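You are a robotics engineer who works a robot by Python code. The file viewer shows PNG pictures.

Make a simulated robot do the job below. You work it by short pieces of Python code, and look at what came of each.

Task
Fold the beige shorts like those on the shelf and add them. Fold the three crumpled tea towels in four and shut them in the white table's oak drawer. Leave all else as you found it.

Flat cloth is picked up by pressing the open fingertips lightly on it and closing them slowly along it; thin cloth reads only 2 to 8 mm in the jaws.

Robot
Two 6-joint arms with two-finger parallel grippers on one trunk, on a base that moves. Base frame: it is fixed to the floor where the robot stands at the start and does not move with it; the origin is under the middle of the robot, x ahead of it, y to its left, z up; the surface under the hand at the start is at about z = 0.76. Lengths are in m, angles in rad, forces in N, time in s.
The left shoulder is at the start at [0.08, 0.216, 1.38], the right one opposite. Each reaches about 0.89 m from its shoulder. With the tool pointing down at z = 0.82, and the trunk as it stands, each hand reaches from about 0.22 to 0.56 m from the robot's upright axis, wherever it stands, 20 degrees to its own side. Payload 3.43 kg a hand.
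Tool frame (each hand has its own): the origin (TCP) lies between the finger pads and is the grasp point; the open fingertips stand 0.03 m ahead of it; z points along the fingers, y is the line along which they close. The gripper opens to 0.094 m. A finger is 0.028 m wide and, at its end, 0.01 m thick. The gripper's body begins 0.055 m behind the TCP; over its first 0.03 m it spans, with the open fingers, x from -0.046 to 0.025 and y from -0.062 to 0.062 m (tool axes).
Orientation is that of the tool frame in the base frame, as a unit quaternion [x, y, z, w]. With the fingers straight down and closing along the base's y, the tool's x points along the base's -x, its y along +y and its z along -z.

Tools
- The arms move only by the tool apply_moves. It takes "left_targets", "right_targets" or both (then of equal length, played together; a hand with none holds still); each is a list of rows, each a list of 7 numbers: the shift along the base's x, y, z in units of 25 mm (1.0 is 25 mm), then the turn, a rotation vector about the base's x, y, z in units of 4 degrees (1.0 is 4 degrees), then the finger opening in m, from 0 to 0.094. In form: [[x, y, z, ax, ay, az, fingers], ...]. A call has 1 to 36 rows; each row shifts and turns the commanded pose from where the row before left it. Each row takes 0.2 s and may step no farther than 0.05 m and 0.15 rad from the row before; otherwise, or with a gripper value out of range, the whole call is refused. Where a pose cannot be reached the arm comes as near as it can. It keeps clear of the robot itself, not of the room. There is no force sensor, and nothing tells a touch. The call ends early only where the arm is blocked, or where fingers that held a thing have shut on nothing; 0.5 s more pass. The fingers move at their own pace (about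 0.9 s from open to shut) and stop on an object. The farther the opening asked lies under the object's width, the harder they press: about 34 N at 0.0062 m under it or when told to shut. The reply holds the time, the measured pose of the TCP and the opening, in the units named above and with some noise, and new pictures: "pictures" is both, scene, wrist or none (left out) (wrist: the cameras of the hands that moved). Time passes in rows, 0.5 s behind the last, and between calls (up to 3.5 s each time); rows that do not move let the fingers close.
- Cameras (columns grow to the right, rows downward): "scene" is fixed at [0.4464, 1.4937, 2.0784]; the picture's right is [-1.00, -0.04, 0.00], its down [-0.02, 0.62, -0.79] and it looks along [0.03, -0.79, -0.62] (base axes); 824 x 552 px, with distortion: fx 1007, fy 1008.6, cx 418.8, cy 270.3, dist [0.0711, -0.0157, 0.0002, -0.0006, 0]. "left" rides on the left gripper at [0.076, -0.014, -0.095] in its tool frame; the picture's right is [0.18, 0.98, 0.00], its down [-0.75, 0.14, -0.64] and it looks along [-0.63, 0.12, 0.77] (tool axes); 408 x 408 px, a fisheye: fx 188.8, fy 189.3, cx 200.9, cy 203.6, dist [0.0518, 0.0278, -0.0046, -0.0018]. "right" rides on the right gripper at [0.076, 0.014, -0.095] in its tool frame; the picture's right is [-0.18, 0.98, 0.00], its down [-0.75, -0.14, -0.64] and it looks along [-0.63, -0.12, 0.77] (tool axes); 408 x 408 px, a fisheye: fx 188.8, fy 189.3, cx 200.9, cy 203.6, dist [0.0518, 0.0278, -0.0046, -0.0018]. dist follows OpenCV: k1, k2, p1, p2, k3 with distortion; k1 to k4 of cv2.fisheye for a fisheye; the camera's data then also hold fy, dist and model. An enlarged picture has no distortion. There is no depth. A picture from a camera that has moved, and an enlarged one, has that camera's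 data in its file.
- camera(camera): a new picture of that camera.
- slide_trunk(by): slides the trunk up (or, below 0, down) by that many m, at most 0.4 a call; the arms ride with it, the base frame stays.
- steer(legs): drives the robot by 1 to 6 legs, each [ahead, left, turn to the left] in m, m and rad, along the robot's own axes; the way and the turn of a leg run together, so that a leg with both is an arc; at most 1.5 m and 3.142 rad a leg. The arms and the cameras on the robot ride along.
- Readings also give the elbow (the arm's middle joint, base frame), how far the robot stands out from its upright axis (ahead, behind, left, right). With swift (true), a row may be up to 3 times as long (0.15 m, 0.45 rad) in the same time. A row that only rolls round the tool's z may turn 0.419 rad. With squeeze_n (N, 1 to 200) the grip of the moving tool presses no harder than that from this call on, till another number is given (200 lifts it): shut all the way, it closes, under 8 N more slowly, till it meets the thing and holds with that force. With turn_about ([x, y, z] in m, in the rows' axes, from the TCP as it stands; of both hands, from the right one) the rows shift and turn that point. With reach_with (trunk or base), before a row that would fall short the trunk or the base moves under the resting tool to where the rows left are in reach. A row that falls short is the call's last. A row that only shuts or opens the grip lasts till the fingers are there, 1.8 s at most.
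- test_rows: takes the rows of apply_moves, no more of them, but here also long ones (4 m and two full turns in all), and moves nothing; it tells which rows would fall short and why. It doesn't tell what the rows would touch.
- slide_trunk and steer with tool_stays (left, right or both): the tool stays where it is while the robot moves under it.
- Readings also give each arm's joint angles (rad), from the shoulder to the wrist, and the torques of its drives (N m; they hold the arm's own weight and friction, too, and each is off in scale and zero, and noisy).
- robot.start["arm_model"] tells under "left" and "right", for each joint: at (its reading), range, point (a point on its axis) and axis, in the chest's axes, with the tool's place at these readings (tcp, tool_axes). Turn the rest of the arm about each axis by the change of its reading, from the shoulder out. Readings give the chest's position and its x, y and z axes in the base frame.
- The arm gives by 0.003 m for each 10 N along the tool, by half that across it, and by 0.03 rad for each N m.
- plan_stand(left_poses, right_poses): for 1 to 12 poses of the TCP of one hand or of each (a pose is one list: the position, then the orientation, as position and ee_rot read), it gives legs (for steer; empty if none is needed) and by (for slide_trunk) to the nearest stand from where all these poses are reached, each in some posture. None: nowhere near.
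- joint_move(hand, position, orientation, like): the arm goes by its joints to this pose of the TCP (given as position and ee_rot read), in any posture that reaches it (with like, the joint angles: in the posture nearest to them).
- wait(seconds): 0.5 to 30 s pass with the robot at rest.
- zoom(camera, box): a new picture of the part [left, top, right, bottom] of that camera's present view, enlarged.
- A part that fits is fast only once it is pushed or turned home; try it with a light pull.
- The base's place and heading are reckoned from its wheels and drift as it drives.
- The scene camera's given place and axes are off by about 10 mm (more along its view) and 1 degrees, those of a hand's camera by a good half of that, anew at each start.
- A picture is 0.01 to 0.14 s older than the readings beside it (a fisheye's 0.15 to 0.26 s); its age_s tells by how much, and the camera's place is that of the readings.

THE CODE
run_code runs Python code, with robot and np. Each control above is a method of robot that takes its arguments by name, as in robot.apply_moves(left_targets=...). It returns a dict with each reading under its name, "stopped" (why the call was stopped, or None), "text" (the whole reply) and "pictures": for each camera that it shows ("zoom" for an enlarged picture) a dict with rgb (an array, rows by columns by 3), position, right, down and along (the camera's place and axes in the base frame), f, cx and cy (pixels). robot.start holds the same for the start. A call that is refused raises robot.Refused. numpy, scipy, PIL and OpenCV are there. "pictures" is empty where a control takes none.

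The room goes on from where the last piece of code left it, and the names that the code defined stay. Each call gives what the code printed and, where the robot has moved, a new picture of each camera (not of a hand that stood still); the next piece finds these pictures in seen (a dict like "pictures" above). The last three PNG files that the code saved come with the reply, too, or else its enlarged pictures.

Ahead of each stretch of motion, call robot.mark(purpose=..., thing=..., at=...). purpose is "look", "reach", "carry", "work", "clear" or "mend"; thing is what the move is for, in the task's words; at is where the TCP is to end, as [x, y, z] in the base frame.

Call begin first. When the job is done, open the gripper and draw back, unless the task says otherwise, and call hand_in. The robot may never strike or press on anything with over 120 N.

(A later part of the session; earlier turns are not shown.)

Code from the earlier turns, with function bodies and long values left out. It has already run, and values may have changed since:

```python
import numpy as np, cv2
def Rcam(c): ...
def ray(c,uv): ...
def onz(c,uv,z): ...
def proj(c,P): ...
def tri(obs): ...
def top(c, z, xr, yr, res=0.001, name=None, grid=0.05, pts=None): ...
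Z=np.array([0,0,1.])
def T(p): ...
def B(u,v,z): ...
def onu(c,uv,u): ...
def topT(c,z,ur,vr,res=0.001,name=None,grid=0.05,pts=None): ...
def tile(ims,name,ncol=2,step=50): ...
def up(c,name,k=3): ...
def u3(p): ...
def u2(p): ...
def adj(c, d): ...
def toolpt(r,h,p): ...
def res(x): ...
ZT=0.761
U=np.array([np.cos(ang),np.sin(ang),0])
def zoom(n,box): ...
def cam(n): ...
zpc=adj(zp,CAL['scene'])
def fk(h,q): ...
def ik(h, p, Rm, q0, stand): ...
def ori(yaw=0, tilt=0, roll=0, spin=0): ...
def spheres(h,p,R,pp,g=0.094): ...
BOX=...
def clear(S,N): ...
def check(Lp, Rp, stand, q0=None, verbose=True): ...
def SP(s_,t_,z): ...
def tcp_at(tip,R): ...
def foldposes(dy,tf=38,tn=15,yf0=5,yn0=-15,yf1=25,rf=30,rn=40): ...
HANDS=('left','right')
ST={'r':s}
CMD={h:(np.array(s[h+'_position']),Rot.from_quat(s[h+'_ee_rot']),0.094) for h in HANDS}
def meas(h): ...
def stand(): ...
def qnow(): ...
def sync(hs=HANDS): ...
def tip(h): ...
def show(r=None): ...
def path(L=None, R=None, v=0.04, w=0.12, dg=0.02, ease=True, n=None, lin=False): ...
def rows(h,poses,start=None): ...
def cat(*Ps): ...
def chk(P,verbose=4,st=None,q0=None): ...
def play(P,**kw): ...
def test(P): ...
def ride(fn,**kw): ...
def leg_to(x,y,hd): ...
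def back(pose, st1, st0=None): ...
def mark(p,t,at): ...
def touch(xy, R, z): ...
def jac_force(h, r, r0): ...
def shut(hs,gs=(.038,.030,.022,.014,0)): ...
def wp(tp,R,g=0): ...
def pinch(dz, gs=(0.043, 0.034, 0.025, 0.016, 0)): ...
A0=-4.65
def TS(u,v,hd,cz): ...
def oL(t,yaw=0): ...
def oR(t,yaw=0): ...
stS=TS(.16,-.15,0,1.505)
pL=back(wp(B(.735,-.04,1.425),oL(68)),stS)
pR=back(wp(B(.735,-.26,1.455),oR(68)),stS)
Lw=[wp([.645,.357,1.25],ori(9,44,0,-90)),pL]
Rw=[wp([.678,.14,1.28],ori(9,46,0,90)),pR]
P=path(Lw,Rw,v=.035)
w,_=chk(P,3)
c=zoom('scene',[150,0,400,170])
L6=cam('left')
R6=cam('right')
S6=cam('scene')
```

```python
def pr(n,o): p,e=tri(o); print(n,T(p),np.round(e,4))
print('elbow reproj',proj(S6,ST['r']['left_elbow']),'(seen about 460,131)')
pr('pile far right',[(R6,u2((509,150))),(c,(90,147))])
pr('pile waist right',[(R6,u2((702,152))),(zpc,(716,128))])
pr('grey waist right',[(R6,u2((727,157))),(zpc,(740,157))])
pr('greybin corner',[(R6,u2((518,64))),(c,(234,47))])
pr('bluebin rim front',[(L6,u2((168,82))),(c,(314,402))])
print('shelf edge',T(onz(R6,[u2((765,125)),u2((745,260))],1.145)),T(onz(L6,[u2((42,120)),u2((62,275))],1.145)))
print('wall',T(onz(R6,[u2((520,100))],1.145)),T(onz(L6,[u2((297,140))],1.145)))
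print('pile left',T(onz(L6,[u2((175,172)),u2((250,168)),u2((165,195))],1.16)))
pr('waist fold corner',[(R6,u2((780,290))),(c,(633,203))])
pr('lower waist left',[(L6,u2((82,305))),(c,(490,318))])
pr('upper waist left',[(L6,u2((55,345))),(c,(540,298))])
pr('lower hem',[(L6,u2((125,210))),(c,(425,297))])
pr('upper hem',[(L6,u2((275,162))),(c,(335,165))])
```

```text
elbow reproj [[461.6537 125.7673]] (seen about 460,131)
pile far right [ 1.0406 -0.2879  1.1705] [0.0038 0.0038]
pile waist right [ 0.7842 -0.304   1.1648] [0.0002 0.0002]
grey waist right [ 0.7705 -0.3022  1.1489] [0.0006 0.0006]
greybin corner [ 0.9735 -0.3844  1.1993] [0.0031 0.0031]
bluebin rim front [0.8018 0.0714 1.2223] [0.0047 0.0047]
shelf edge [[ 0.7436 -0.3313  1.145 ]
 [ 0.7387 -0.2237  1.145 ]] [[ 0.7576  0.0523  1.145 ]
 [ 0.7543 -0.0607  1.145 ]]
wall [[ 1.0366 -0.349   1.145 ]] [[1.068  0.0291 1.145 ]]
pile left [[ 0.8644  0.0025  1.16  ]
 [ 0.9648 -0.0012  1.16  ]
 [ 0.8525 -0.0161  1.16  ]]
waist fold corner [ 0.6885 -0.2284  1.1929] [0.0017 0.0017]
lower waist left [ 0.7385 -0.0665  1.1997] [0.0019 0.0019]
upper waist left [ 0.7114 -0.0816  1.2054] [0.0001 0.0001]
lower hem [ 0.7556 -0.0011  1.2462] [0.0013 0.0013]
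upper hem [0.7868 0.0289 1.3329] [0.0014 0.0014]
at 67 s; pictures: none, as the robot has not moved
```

```python
Rw=[wp(B(.705,-.268,1.35),oR(58)),wp(B(.70,-.277,1.265),oR(47)),wp(B(.80,-.277,1.245),oR(40)),wp(B(.95,-.277,1.228),oR(36))]
Lw=[wp(B(.695,-.047,1.325),oL(56)),wp(B(.685,-.055,1.245),oL(45)),wp(B(.765,-.055,1.237),oL(39)),wp(B(.91,-.055,1.225),oL(32))]
P=path(Lw,Rw,v=[.035,.03,.025,.025]); w,_=chk(P,2); test(P)
```

```text
0 l e0.000 q[-0.39  0.48  2.48 -0.37 -1.81 -1.5 ] dq0.03 m0.09 (0.214, 'bluebin', 'finger') | r e0.000 q[-0.35  0.58  2.49 -0.33 -1.9  -1.54] dq0.04 m0.08 (0.245, 'shelf', 'upper') | arms 0.119 body/body
 2 l e0.000 q[-0.44  0.35  2.5  -0.38 -1.84 -1.45] dq0.07 m0.06 (0.188, 'bluebin', 'finger') | r e0.000 q[-0.33  0.42  2.54 -0.31 -1.9  -1.5 ] dq0.08 m0.03 (0.211, 'greybin', 'finger') | arms 0.119 body/body
 4 l e0.000 q[-0.45  0.24  2.45 -0.35 -1.82 -1.38] dq0.06 m0.11 (0.163, 'bluebin', 'finger') | r e0.000 q[-0.3   0.27  2.5  -0.26 -1.85 -1.46] dq0.07 m0.06 (0.165, 'greybin', 'finger') | arms 0.119 body/body
 6 l e0.000 q[-0.44  0.21  2.38 -0.31 -1.85 -1.34] dq0.04 m0.15 (0.133, 'shelf', 'finger') | r e0.000 q[-0.26  0.22  2.43 -0.21 -1.86 -1.44] dq0.03 m0.13 (0.138, 'greybin', 'finger') | arms 0.119 body/body
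 8 l e0.000 q[-0.39  0.3   2.26 -0.26 -1.86 -1.36] dq0.07 m0.15 (0.113, 'shelf', 'finger') | r e0.000 q[-0.22  0.32  2.27 -0.17 -1.84 -1.44] dq0.10 m0.16 (0.109, 'greybin', 'finger') | arms 0.120 body/body
10 l e0.000 q[-0.34  0.41  2.09 -0.21 -1.84 -1.37] dq0.09 m0.17 (0.098, 'shelf', 'finger') | r e0.000 q[-0.19  0.45  2.04 -0.13 -1.8  -1.45] dq0.11 m0.21 (0.091, 'greybin', 'finger') | arms 0.121 body/body
12 l e0.000 q[-0.3   0.51  1.91 -0.18 -1.8  -1.38] dq0.09 m0.21 (0.095, 'shelf', 'finger') | r e0.000 q[-0.16  0.55  1.84 -0.11 -1.72 -1.45] dq0.10 m0.29 (0.089, 'greybin', 'finger') | arms 0.122 body/body
14 l e0.000 q[-0.27  0.62  1.7  -0.15 -1.74 -1.38] dq0.11 m0.27 (0.087, 'bluebin', 'cam') | r e0.000 q[-0.15  0.65  1.63 -0.1  -1.63 -1.45] dq0.11 m0.37 (0.087, 'greybin', 'finger') | arms 0.122 body/body
16 l e0.000 q[-0.25  0.74  1.47 -0.13 -1.66 -1.38] dq0.11 m0.35 (0.086, 'bluebin', 'cam') | r e0.000 q[-0.13  0.77  1.4  -0.09 -1.54 -1.45] dq0.11 m0.47 (0.086, 'greybin', 'finger') | arms 0.121 body/body
17 l e0.000 q[-0.24  0.77  1.41 -0.12 -1.64 -1.38] dq0.06 m0.37 (0.086, 'bluebin', 'cam') | r e0.000 q[-0.13  0.8   1.34 -0.08 -1.52 -1.45] dq0.06 m0.49 (0.086, 'greybin', 'finger') | arms 0.121 body/body
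rows 18 worst 0.004
every row is in reach
at 67 s; pictures: scene
```

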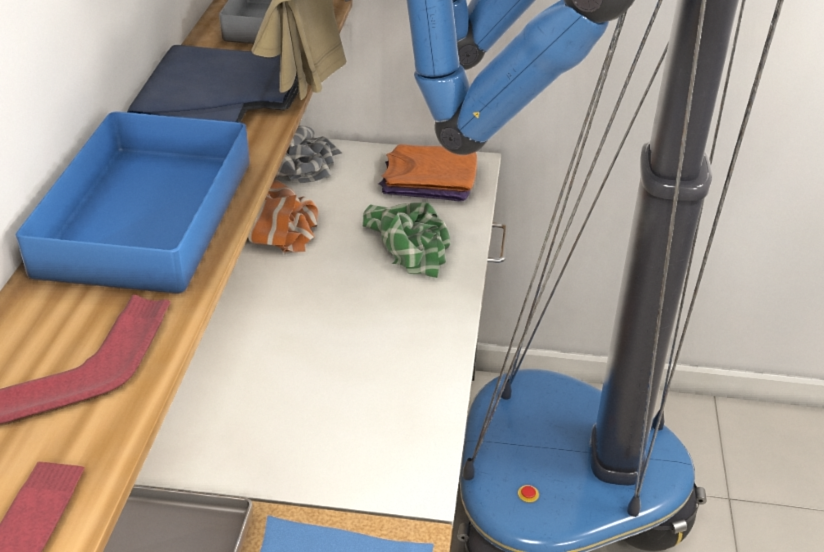

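```python
Rw[2]=wp(B(.84,-.277,1.24),oR(39)); Lw[2]=wp(B(.803,-.055,1.234),oL(37))
P=path(Lw[:3],Rw[:3],v=[.035,.03,.025]); mark('carry','beige shorts',B(1.0,-.16,1.22)); play(P); show()
c=zoom('scene',[120,0,370,170]); tile([c],'a.png',1)
```

```text
t 70.5 stopped None stand [ 0.1504 -0.156  -0.069   1.505 ]
left p [ 0.7771 -0.1176  1.2562] T [ 0.7841 -0.0542  1.2562] err [-0.8  0.9 -1.8] rot [-0.1  0.2 -0.1] g 0.0111 q [-0.3   0.49  1.95 -0.17 -1.81 -1.38] tq [ 3.7  12.04  8.7  -0.87  0.78  0.07]
right p [ 0.795  -0.3387  1.2621] T [ 0.8198 -0.2731  1.2621] err [-1.   4.  -1.2] rot [0.2 0.4 0.6] g 0.004 q [-0.18  0.52  1.89 -0.11 -1.75 -1.45] tq [ 3.29 16.52  6.62 -1.2   1.15 -0.06]
at 71 s; pictures: scene, right, left, a.png
```

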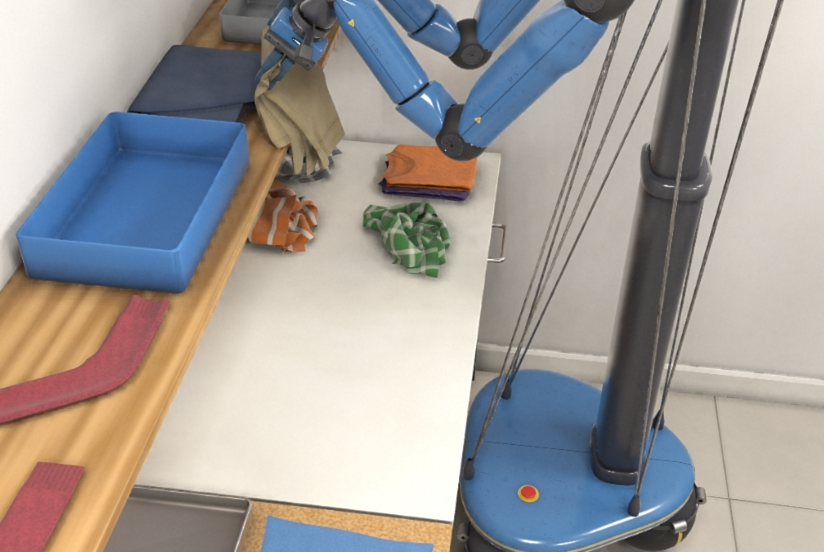

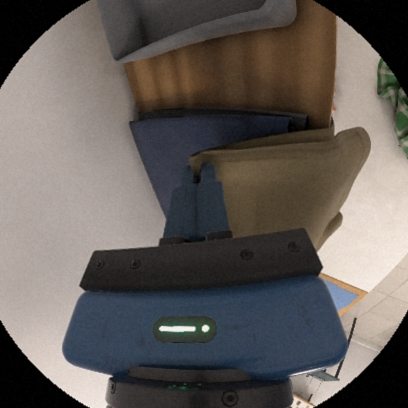

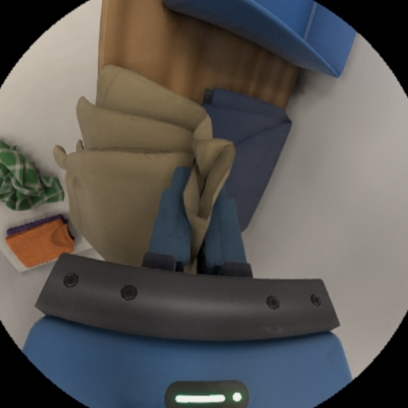

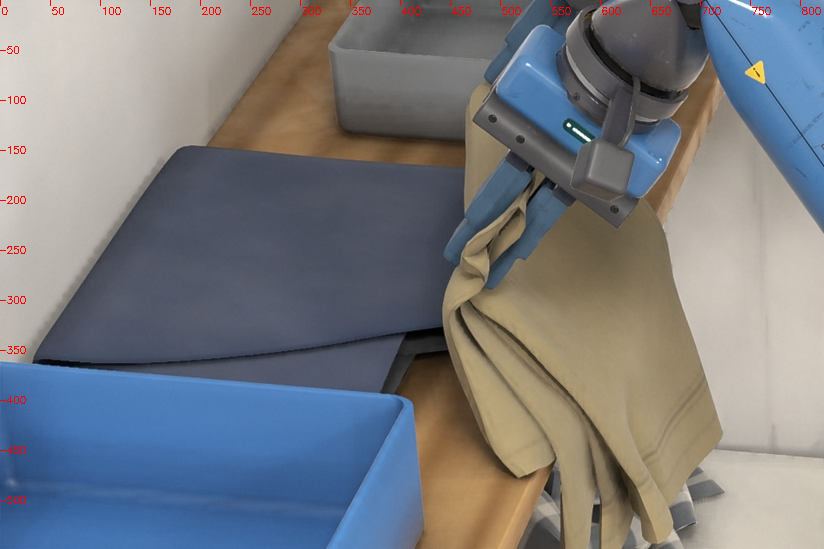

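```python
Rw=[wp(B(.94,-.275,1.228),oR(36)),wp(B(1.002,-.275,1.207),oR(36))]
Lw=[wp(B(.902,-.06,1.225),oL(31)),wp(B(.965,-.06,1.208),oL(26))]
P=path(Lw,Rw,v=[.025,.018]); w,_=chk(P,3)
if w>0.01:
    play(P); show()
    c=zoom('scene',[110,0,360,170]); tile([c],'a.png',1)
```

```text
0 l e0.000 q[-0.3   0.53  1.89 -0.17 -1.79 -1.38] dq0.06 m0.21 (0.096, 'shelf', 'finger') | r e0.000 q[-0.16  0.55  1.84 -0.11 -1.72 -1.45] dq0.05 m0.29 (0.089, 'greybin', 'finger') | arms 0.120 body/body
 3 l e0.000 q[-0.27  0.7   1.56 -0.14 -1.71 -1.37] dq0.11 m0.30 (0.089, 'bluebin', 'cam') | r e0.000 q[-0.14  0.71  1.52 -0.09 -1.59 -1.45] dq0.11 m0.41 (0.088, 'greybin', 'finger') | arms 0.115 body/body
 6 l e0.000 q[-0.24  0.87  1.22 -0.11 -1.6  -1.37] dq0.12 m0.41 (0.084, 'shelf', 'finger') | r e0.000 q[-0.13  0.85  1.21 -0.08 -1.44 -1.45] dq0.10 m0.57 (0.08, 'wall', 'body') | arms 0.112 body/body
 9 l e0.000 q[-0.22  1.01  0.92 -0.09 -1.48 -1.37] dq0.06 m0.52 (0.068, 'wall', 'body') | r e0.000 q[-0.12  0.94  0.99 -0.08 -1.31 -1.44] dq0.04 m0.70 (0.049, 'wall', 'body') | arms 0.113 body/body
rows 10 worst 0.032
t 76.4 stopped None stand [ 0.1504 -0.156  -0.069   1.5051]
left p [ 0.9429 -0.1347  1.2356] T [ 0.9507 -0.0578  1.2356] err [-1.   2.3  0.6] rot [-0.3  0.   0.2] g 0.0111 q [-0.22  0.99  0.96 -0.09 -1.5  -1.38] tq [ 1.11 17.75  9.58 -0.32  0.64  0.08]
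right p [ 0.9578 -0.3512  1.232 ] T [ 0.9831 -0.2724  1.232 ] err [-1.   2.7  0.7] rot [0.1 0.2 0.3] g 0.0038 q [-0.13  0.93  1.01 -0.08 -1.32 -1.44] tq [ 0.73 23.48  7.7  -0.22  0.97 -0.06]
at 77 s; pictures: scene, right, left, a.png
```

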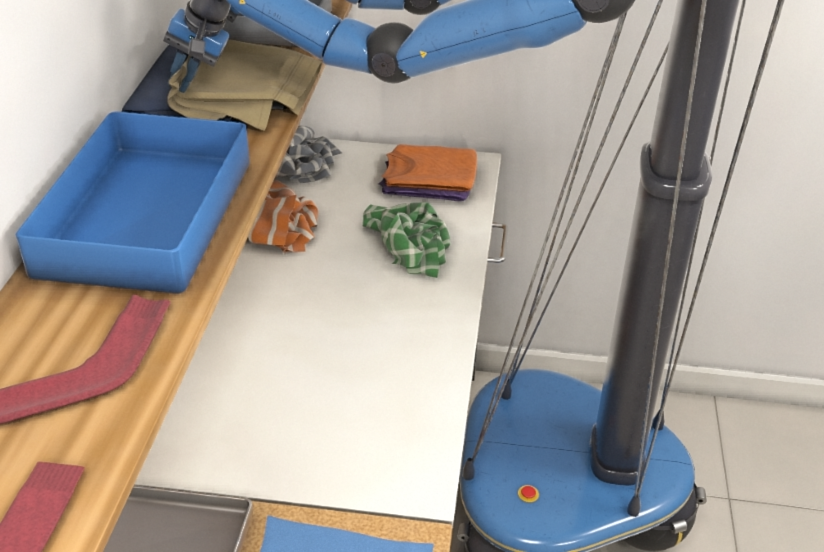

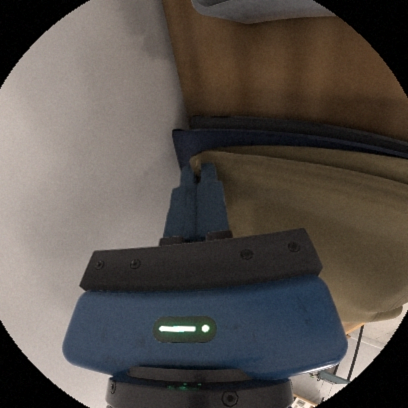

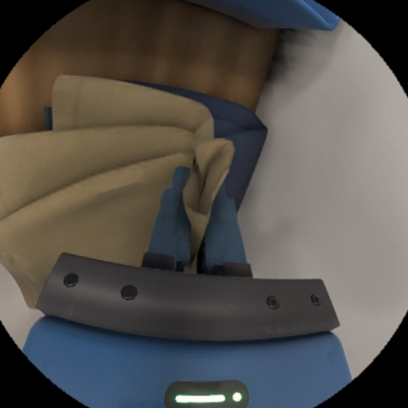

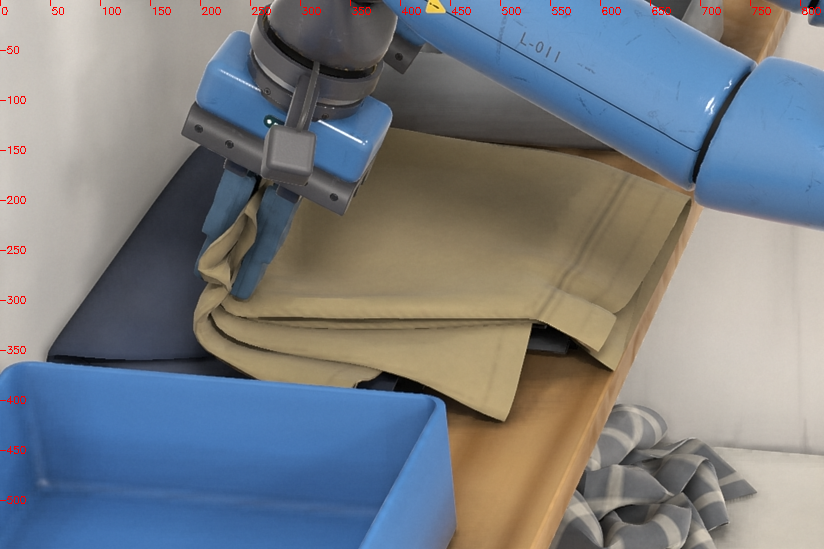

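```python
L7=cam('left');R7=cam('right')
pr('pile far right',[(R6,u2((509,150))),(R7,(173,130))])
pr('pile far left',[(L7,(267,130)),(c,(50,358))])
print('wall',T(onz(R7,[(190,115),(170,40)],1.145)),T(onz(L7,[(258,108),(274,55)],1.145)))
print('waist corners',T(onz(c,[(690,200),(613,370),(603,350)],1.152)))
print('tips',T(tip('left')),T(tip('right')))
a=topT(c,1.18,(0.68,1.1),(-0.36,0.1),0.001,None,0.05);b=topT(R7,1.175,(0.68,1.1),(-0.36,0.1),0.001,None,0.05);d=topT(L7,1.175,(0.68,1.1),(-0.36,0.1),0.001,None,0.05)
tile([a,b,d],'a.png',3,0)
```

```text
pile far right [ 1.1057 -0.2791  1.1197] [0.0035 0.0035]
pile far left [ 1.0555 -0.0235  1.1717] [0.0014 0.0014]
wall [[ 1.0512 -0.3055  1.145 ]
 [ 1.0559 -0.3865  1.145 ]] [[ 1.0618 -0.0082  1.145 ]
 [ 1.0607  0.0513  1.145 ]]
waist corners [[ 0.7479 -0.3038  1.152 ]
 [ 0.7481 -0.0892  1.152 ]
 [ 0.759  -0.1109  1.152 ]]
tips [ 0.9639 -0.0579  1.2086] [ 1.0007 -0.2722  1.2077]
at 77 s; pictures: a.png
```

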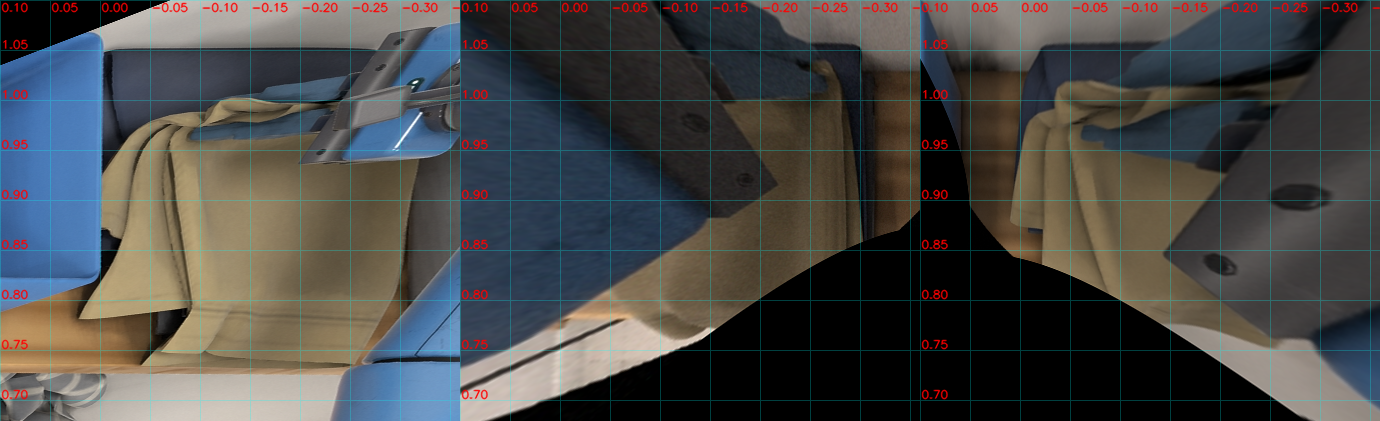

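```python
Rw=[wp(B(1.021,-.274,1.2),oR(37))]; Lw=[wp(B(.985,-.058,1.204),oL(24))]
P=path(Lw,Rw,v=.012); play(P)
mark('clear','beige shorts',B(.97,-.16,1.31))
P0={h:[(CMD[h][0]+Z*.0005*(i+1),CMD[h][1],g) for i in range(4)] for h,g in (('left',.03),('right',.026))}
for h in HANDS: sv=None
old=dict(CMD)
for h in HANDS: CMD[h]=P0[h][-1]
Rw=[wp(B(1.024,-.274,1.218),oR(38),.026),wp(B(1.024,-.274,1.24),oR(38),.026),wp(B(1.0,-.274,1.285),oR(40),.026)]
Lw=[wp(B(1.005,-.058,1.22),oL(28),.03),wp(B(1.022,-.058,1.243),oL(34),.03),wp(B(1.005,-.058,1.29),oL(38),.03)]
P1=path(Lw,Rw,v=[.012,.015,.025]); CMD.update(old); P=cat(P0,P1); w,_=chk(P,3)
if w>0.005:
    play(P); show()
    c=zoom('scene',[110,0,360,170]); tile([c],'a.png',1)
```

```text
0 l e0.000 q[-0.21  1.14  0.65 -0.08 -1.37 -1.37] dq0.05 m0.61 (0.044, 'wall', 'body') | r e0.000 q[-0.12  1.    0.84 -0.08 -1.2  -1.43] dq0.02 m0.81 (0.021, 'wall', 'finger') | arms 0.113 body/body
 3 l e0.000 q[-0.21  1.14  0.65 -0.08 -1.38 -1.37] dq0.00 m0.61 (0.044, 'wall', 'body') | r e0.000 q[-0.12  1.    0.85 -0.08 -1.2  -1.44] dq0.00 m0.80 (0.021, 'wall', 'finger') | arms 0.113 body/body
 6 l e0.000 q[-0.21  1.18  0.59 -0.1  -1.28 -1.37] dq0.04 m0.55 (0.029, 'wall', 'finger') | r e0.000 q[-0.12  1.01  0.87 -0.09 -1.22 -1.44] dq0.02 m0.79 (0.018, 'wall', 'finger') | arms 0.113 body/body
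 9 l e0.000 q[-0.21  1.12  0.78 -0.12 -1.29 -1.37] dq0.12 m0.71 (0.021, 'wall', 'finger') | r e0.000 q[-0.12  1.01  0.99 -0.09 -1.32 -1.45] dq0.09 m0.68 (0.025, 'wall', 'finger') | arms 0.112 body/body
11 l e0.000 q[-0.22  1.07  0.98 -0.13 -1.4  -1.38] dq0.07 m0.61 (0.036, 'wall', 'finger') | r e0.000 q[-0.13  0.97  1.15 -0.09 -1.43 -1.45] dq0.05 m0.58 (0.043, 'wall', 'finger') | arms 0.112 body/body
rows 12 worst 0.016
t 81.2 stopped None stand [ 0.1504 -0.156  -0.069   1.5051]
left p [ 0.9778 -0.1358  1.3139] T [ 0.9856 -0.0561  1.3139] err [-0.8  2.   0.3] rot [-0.   0.3  0.1] g 0.03 q [-0.22  1.06  1.01 -0.12 -1.41 -1.39] tq [ 0.18 17.52  8.82 -0.25  0.73  0.1 ]
right p [ 0.9552 -0.3497  1.3077] T [ 0.9804 -0.2711  1.3077] err [-0.1  2.9 -0.3] rot [-0.1  0.5  0.1] g 0.0258 q [-0.13  0.97  1.16 -0.09 -1.44 -1.45] tq [ 0.25 23.1   7.28 -0.02  0.88 -0.05]
at 81 s; pictures: scene, right, left, a.png
```

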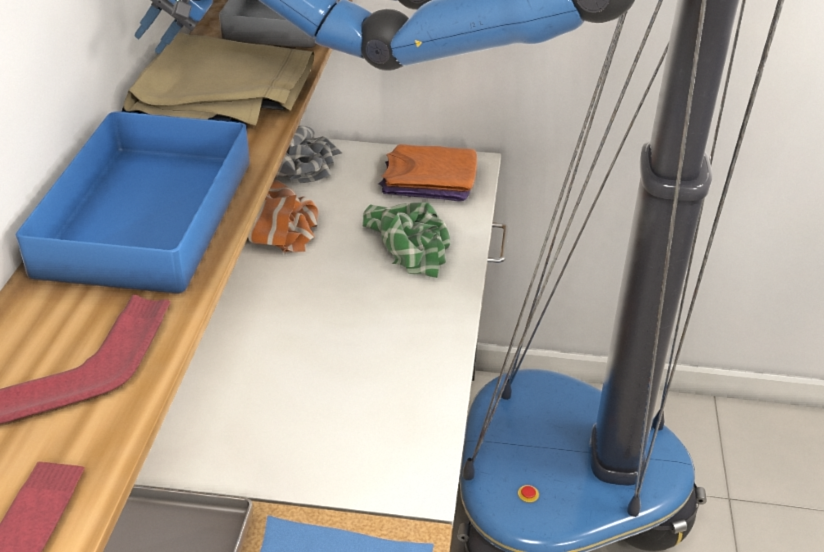

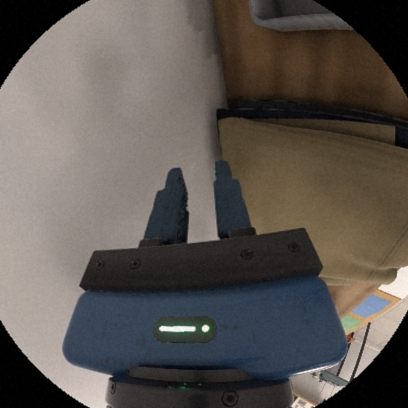

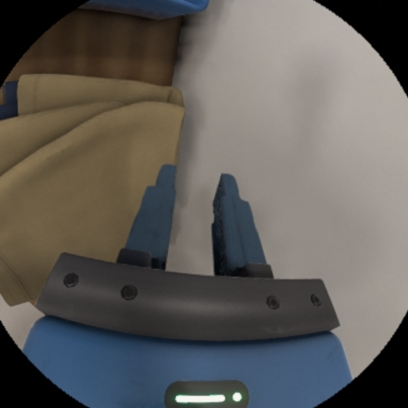

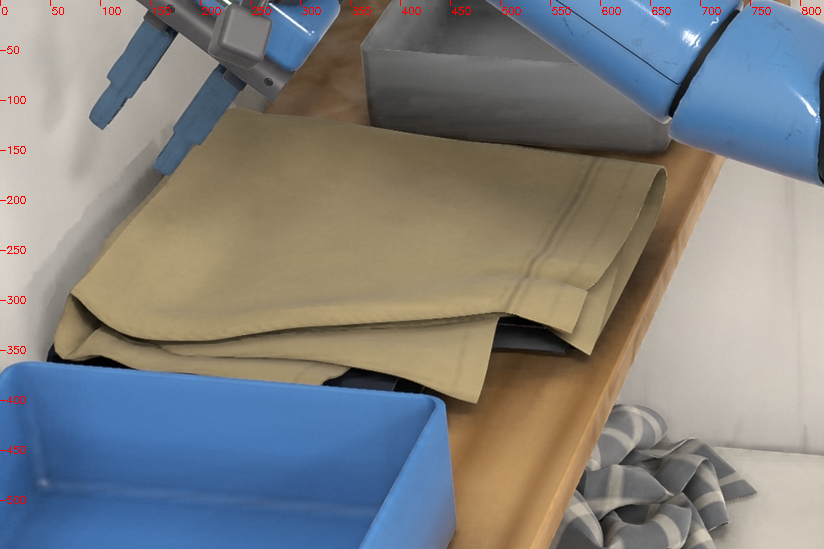

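```python
sync()
c1=zoom('scene',[240,60,320,130]); tile([c1],'a.png',1)
zo=zoom('scene',[235,170,335,262]); zg=zoom('scene',[350,190,465,285]); zy=zoom('scene',[265,115,355,190])
tile([zo,zg,zy],'b.png',2)
topT(c,1.18,(0.68,1.1),(-0.36,0.1),0.0008,'c.png',0.05)
```

```text
at 81 s; pictures: a.png, b.png, c.png
```

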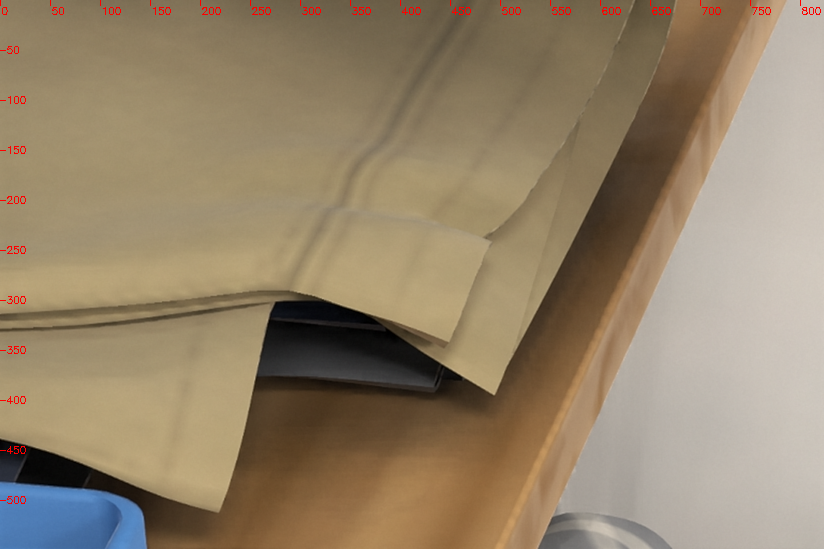

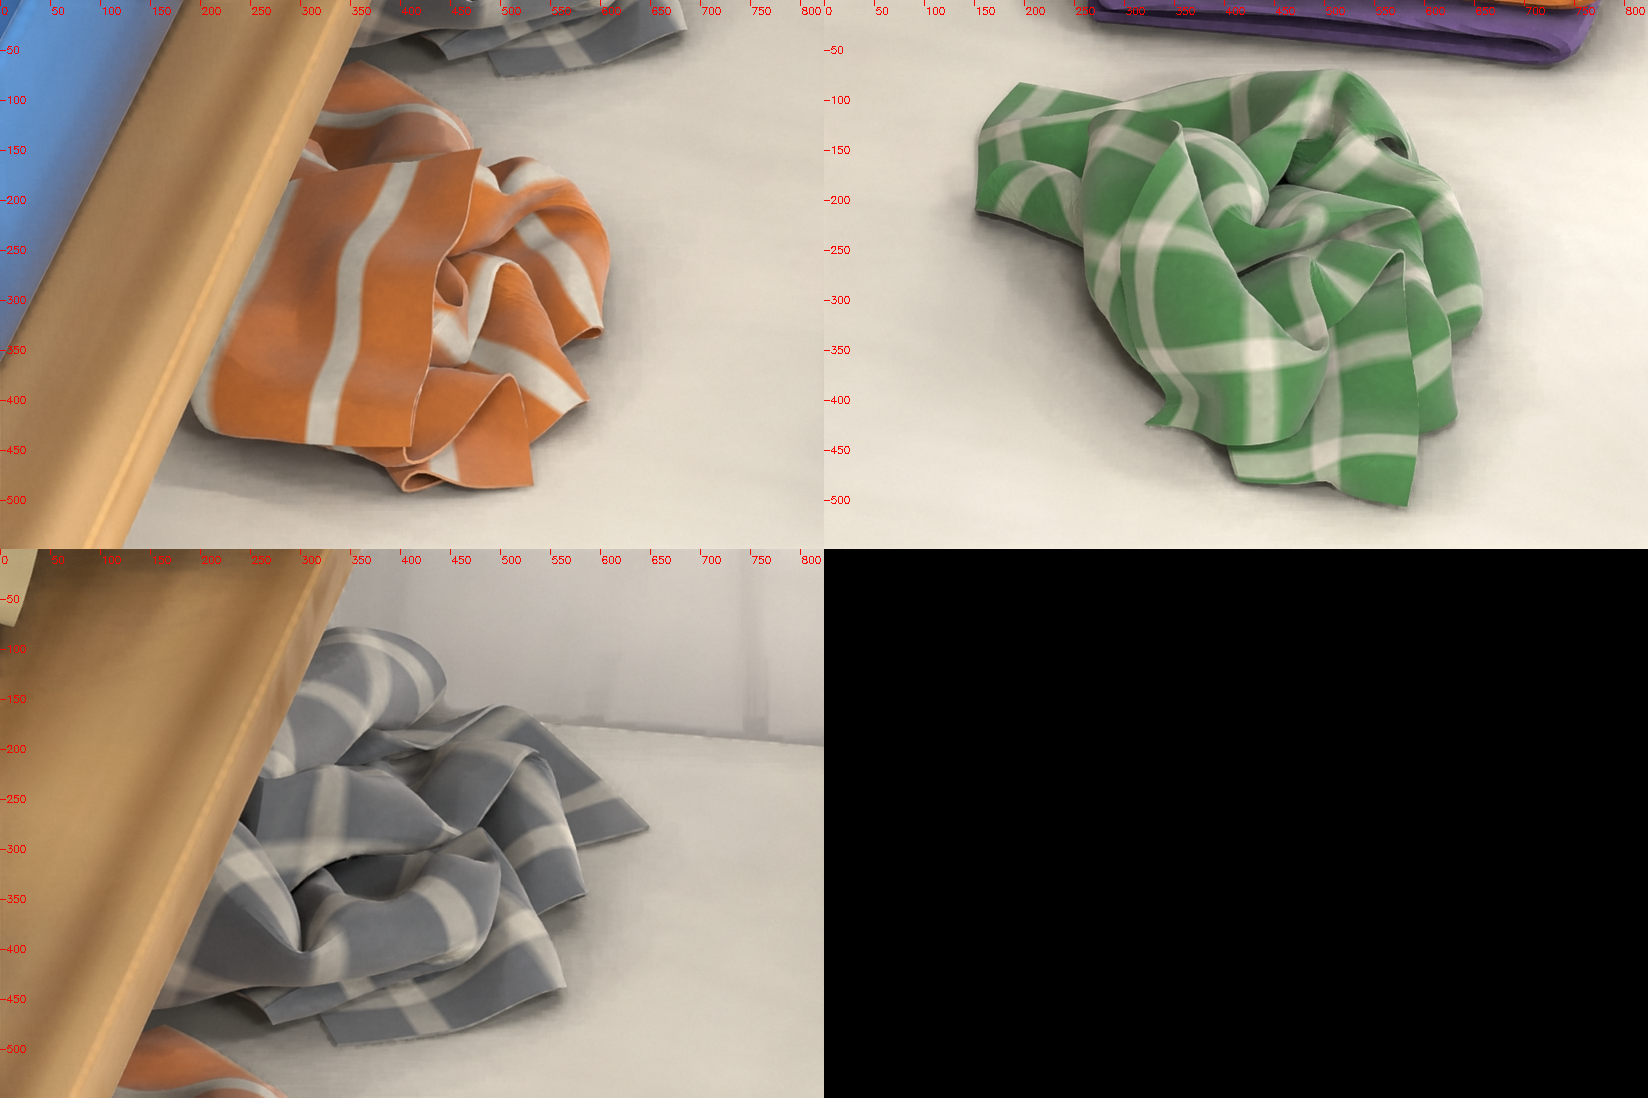

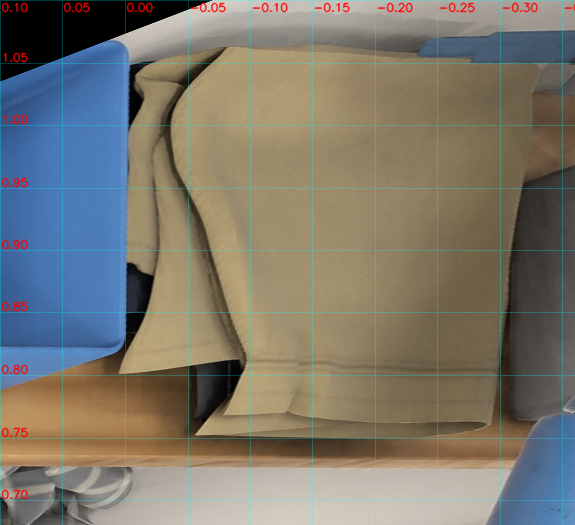

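```python
BOX['drawer']=((0.385,-0.6,0.6),(1.0,-0.17,0.74))
HB=B(.35,-.386,.677)
Rh=oR(58)
def hp(du=0,back_=0,g=.035,R=None): R=R or Rh; return (HB+U*du-R.apply([0,0,.012+back_]),R,g)
for ub,cz in ((-.26,1.26),(-.26,1.2),(-.22,1.26)):
    stD=TS(ub,-.15,0,cz); print(ub,cz)
    check(None,[hp(0,.08),hp(0),hp(-.15),hp(-.3),hp(-.36)],stD)
```

```text
-0.26 1.26
 0 r e0.000 q[ 0.07 -0.2   1.68  0.13 -0.48 -1.73] dq1.73 m0.88 (0.089, 'drawer', 'finger') | 
 1 r e0.000 q[ 0.06  0.02  1.32  0.15 -0.34 -1.74] dq0.36 m1.18 (0.021, 'drawer', 'finger') | 
 2 r e0.000 q[ 0.1  -0.38  1.69  0.29 -0.31 -1.9 ] dq0.40 m0.77 (0.162, 'side', 'cam') | 
 3 r e0.000 q[ 0.42 -0.74  1.85  1.22 -0.37 -2.99] dq1.10 m0.01 (0.162, 'side', 'cam') | 
 4 r e0.217 q[ 1.87 -0.82  1.88  0.87 -1.58 -3.  ] dq1.45 m0.00 (0.162, 'side', 'cam') | 
-0.26 1.2
 0 r e0.000 q[ 0.07 -0.21  1.89  0.1  -0.67 -1.69] dq1.69 m0.68 (0.089, 'drawer', 'finger') | 
 1 r e0.000 q[ 0.06 -0.02  1.56  0.1  -0.54 -1.69] dq0.32 m1.00 (0.021, 'drawer', 'finger') | 
 2 r e0.000 q[ 0.1  -0.43  1.92  0.19 -0.49 -1.79] dq0.41 m0.65 (0.162, 'side', 'cam') | 
 3 r e0.000 q[ 0.41 -0.82  2.07  0.92 -0.45 -2.66] dq0.87 m0.33 (0.162, 'side', 'cam') | 
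 4 r e0.187 q[ 1.87 -0.9   2.11  0.87 -1.68 -3.  ] dq1.45 m0.00 (0.162, 'side', 'cam') | 
-0.22 1.26
 0 r e0.000 q[ 0.09 -0.3   1.77  0.16 -0.46 -1.76] dq1.76 m0.79 (0.089, 'drawer', 'finger') | 
 1 r e0.000 q[ 0.07 -0.09  1.44  0.17 -0.35 -1.76] dq0.33 m1.06 (0.021, 'drawer', 'finger') | 
 2 r e0.000 q[ 0.13 -0.48  1.75  0.4  -0.28 -2.03] dq0.39 m0.67 (0.162, 'side', 'cam') | 
 3 r e0.137 q[ 1.23 -0.81  1.86  1.19 -1.04 -3.  ] dq1.10 m0.00 (0.162, 'side', 'cam') | 
 4 r e0.322 q[ 1.87 -0.94  2.15  0.15 -1.62 -3.  ] dq1.04 m0.00 (0.162, 'side', 'cam') |
at 81 s; pictures: none, as the robot has not moved
```

```python
print('floor seen to',T(onz(S6,[(823,410),(823,480),(823,551)],0)))
Rh=oR(44); stD=TS(-.30,-.165,0,1.22)
check(None,[hp(0,.08),hp(0),hp(-.15),hp(-.25),hp(-.3),hp(-.34)],stD)
a=zoom('right',[290,230,408,390]); b=zoom('left',[0,200,120,380]); tile([a,b],'a.png',2)
print(a['rgb'].shape)
```

```text
floor seen to [[-0.5778 -0.6417  0.    ]
 [-0.5304 -0.3796  0.    ]
 [-0.4882 -0.1493  0.    ]]
 0 r e0.000 q[ 0.01  0.02  1.76  0.01 -1.02 -1.59] dq1.59 m0.80 (0.073, 'drawer', 'finger') | 
 1 r e0.000 q[ 0.01  0.18  1.39  0.01 -0.8  -1.59] dq0.37 m1.18 (0.015, 'drawer', 'finger') | 
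 2 r e0.000 q[ 0.02 -0.24  1.84  0.02 -0.84 -1.6 ] dq0.45 m0.72 (0.162, 'side', 'cam') | 
 3 r e0.000 q[ 0.03 -0.51  2.03  0.03 -0.75 -1.62] dq0.28 m0.53 (0.162, 'side', 'cam') | 
 4 r e0.000 q[ 0.04 -0.65  2.1   0.05 -0.68 -1.64] dq0.14 m0.47 (0.162, 'side', 'cam') | 
 5 r e0.000 q[ 0.07 -0.76  2.13  0.08 -0.6  -1.68] dq0.11 m0.39 (0.162, 'side', 'cam') | 
(408, 408, 3)
at 81 s; pictures: a.png
```

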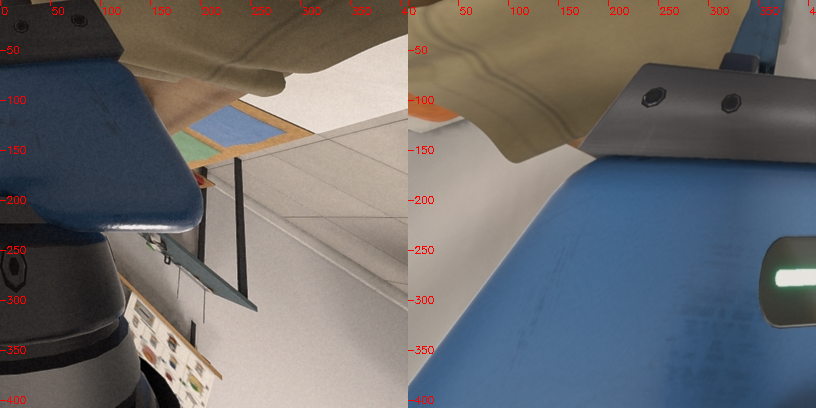

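```python
mark('reach','oak drawer',hp(0,.09)[0])
ride(robot.steer,legs=[leg_to(*stD[:3])]); show()
if not ST['r']['stopped']:
    ride(robot.slide_trunk,by=float(stD[3]-stand()[3])); show()
    Lw=[wp(B(.36,-.02,1.0),ori(A0-12,48,0,-45),.05),wp(B(.24,.0,.97),ori(A0-25,58,0,0),.06)]
    Rw=[wp(B(.36,-.35,.88),oR(42),.034),hp(0,.085,.036)]
    P=path(Lw,Rw,v=.04); w,_=chk(P,3)
    if w>0.01: play(P); show()
```

```text
t 84.5 stopped None stand [-0.3114 -0.1446 -0.076   1.5051]
left p [ 0.5137 -0.1282  1.3152] T [ 0.5224 -0.0861  1.3152] err [0. 0. 0.] rot [0. 0. 0.] g 0.03 q [-0.22  1.05  1.01 -0.13 -1.41 -1.39] tq [ 0.61 17.68  9.15 -0.21  0.84  0.06]
right p [ 0.4887 -0.3417  1.3097] T [ 0.5148 -0.301   1.3097] err [0. 0. 0.] rot [0. 0. 0.] g 0.0258 q [-0.13  0.96  1.17 -0.09 -1.44 -1.45] tq [ 0.3  22.17  7.73 -0.01  0.78 -0.08]
t 88.5 stopped None stand [-0.3111 -0.1446 -0.076   1.221 ]
left p [ 0.5156 -0.1282  1.0295] T [ 0.5243 -0.086   1.0295] err [0. 0. 0.] rot [0. 0. 0.] g 0.03 q [-0.22  1.05  1.01 -0.13 -1.41 -1.39] tq [ 0.53 17.59  9.06 -0.21  0.96  0.1 ]
right p [ 0.4913 -0.3419  1.0238] T [ 0.5174 -0.3009  1.0238] err [0. 0. 0.] rot [0. 0. 0.] g 0.0258 q [-0.13  0.96  1.16 -0.09 -1.43 -1.45] tq [ 0.   22.16  7.5   0.02  0.88 -0.07]
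 0 l e0.000 q[-0.21  0.99  1.13 -0.11 -1.46 -1.36] dq0.12 m0.55 (0.223, 'shelf', 'finger') | r e0.000 q[-0.13  0.9   1.26 -0.09 -1.47 -1.45] dq0.10 m0.54 (0.218, 'shirts', 'finger') | arms 0.124 body/body
 3 l e0.000 q[-0.13  0.68  1.74  0.02 -1.67 -1.11] dq0.17 m0.34 (0.267, 'table', 'finger') | r e0.000 q[-0.11  0.54  1.75 -0.07 -1.58 -1.49] dq0.13 m0.43 (0.162, 'shirts', 'finger') | arms 0.211 body/body
 6 l e0.000 q[-0.06  0.44  2.12  0.14 -1.72 -0.8 ] dq0.10 m0.29 (0.273, 'table', 'finger') | r e0.000 q[-0.07  0.27  1.93 -0.05 -1.47 -1.51] dq0.08 m0.54 (0.137, 'shirts', 'finger') | arms 0.265 finger/body
 9 l e0.000 q[ 0.05  0.24  2.34  0.34 -1.68 -0.51] dq0.09 m0.23 (0.291, 'table', 'finger') | r e0.000 q[-0.02  0.08  1.91 -0.02 -1.24 -1.54] dq0.08 m0.65 (0.102, 'drawer', 'finger') | arms 0.307 body/fore
12 l e0.000 q[ 0.13  0.07  2.43  0.48 -1.57 -0.33] dq0.03 m0.13 (0.29, 'table', 'finger') | r e0.000 q[ 0.01  0.01  1.79  0.   -1.03 -1.58] dq0.04 m0.78 (0.077, 'drawer', 'finger') | arms 0.323 upper/upper
rows 13 worst 0.02
t 91.6 stopped None stand [-0.3111 -0.1446 -0.076   1.221 ]
left p [ 0.2169 -0.0073  0.9855] T [0.2168 0.0103 0.9855] err [-0.2 -0.4 -0.4] rot [ 0.2 -0.1 -0.1] g 0.0588 q [ 0.12  0.06  2.44  0.47 -1.57 -0.33] tq [1.25 6.59 6.57 0.22 1.06 0.05]
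right p [ 0.2501 -0.4078  0.7464] T [ 0.2823 -0.3862  0.7464] err [-0.3 -0.2 -0.4] rot [-0.2 -0.1  0.2] g 0.0349 q [ 0.01  0.    1.79  0.   -1.03 -1.58] tq [ 0.2   9.49  8.04  0.07  0.93 -0.04]
at 92 s; pictures: scene, right, left
```

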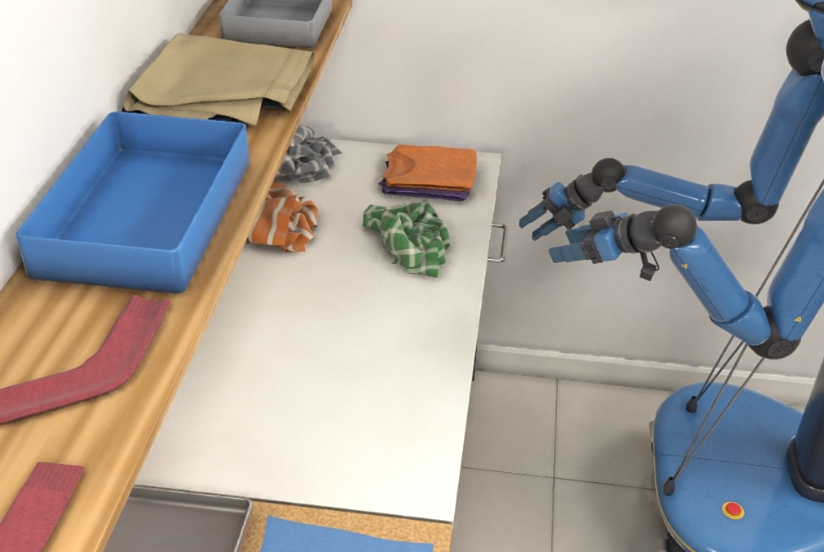

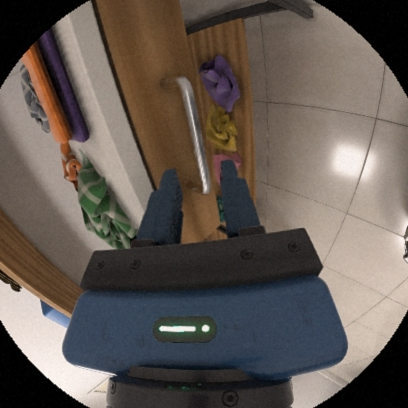

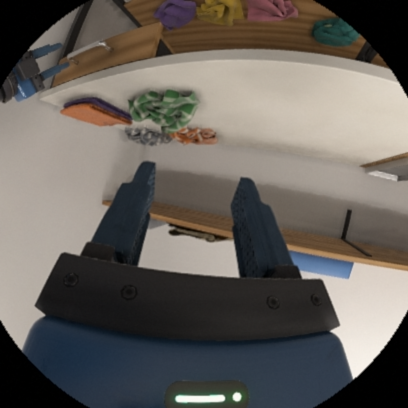

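```python
L8=cam('left');R8=cam('right');S8=cam('scene'); r8=ST['r']
up(R8,'a.png');up(L8,'b.png')
zh2=zoom('scene',[470,140,720,310]); tile([zh2],'c.png',1)
for h in HANDS:
    print(h,'wrist',proj(zh2,toolpt(r8,h,[0,0,-.205])),'tips',proj(zh2,[toolpt(r8,h,[0,sg*(r8[h+'_grip_width']/2+.005),.03]) for sg in (-1,1)]))
```

```text
left wrist [[675.8434 278.5931]] tips [[334.6314 313.3925]
 [281.5475 373.3682]]
right wrist [[456.4705 106.7174]] tips [[173.6711 268.2198]
 [215.4851 307.3977]]
at 92 s; pictures: a.png, b.png, c.png
```

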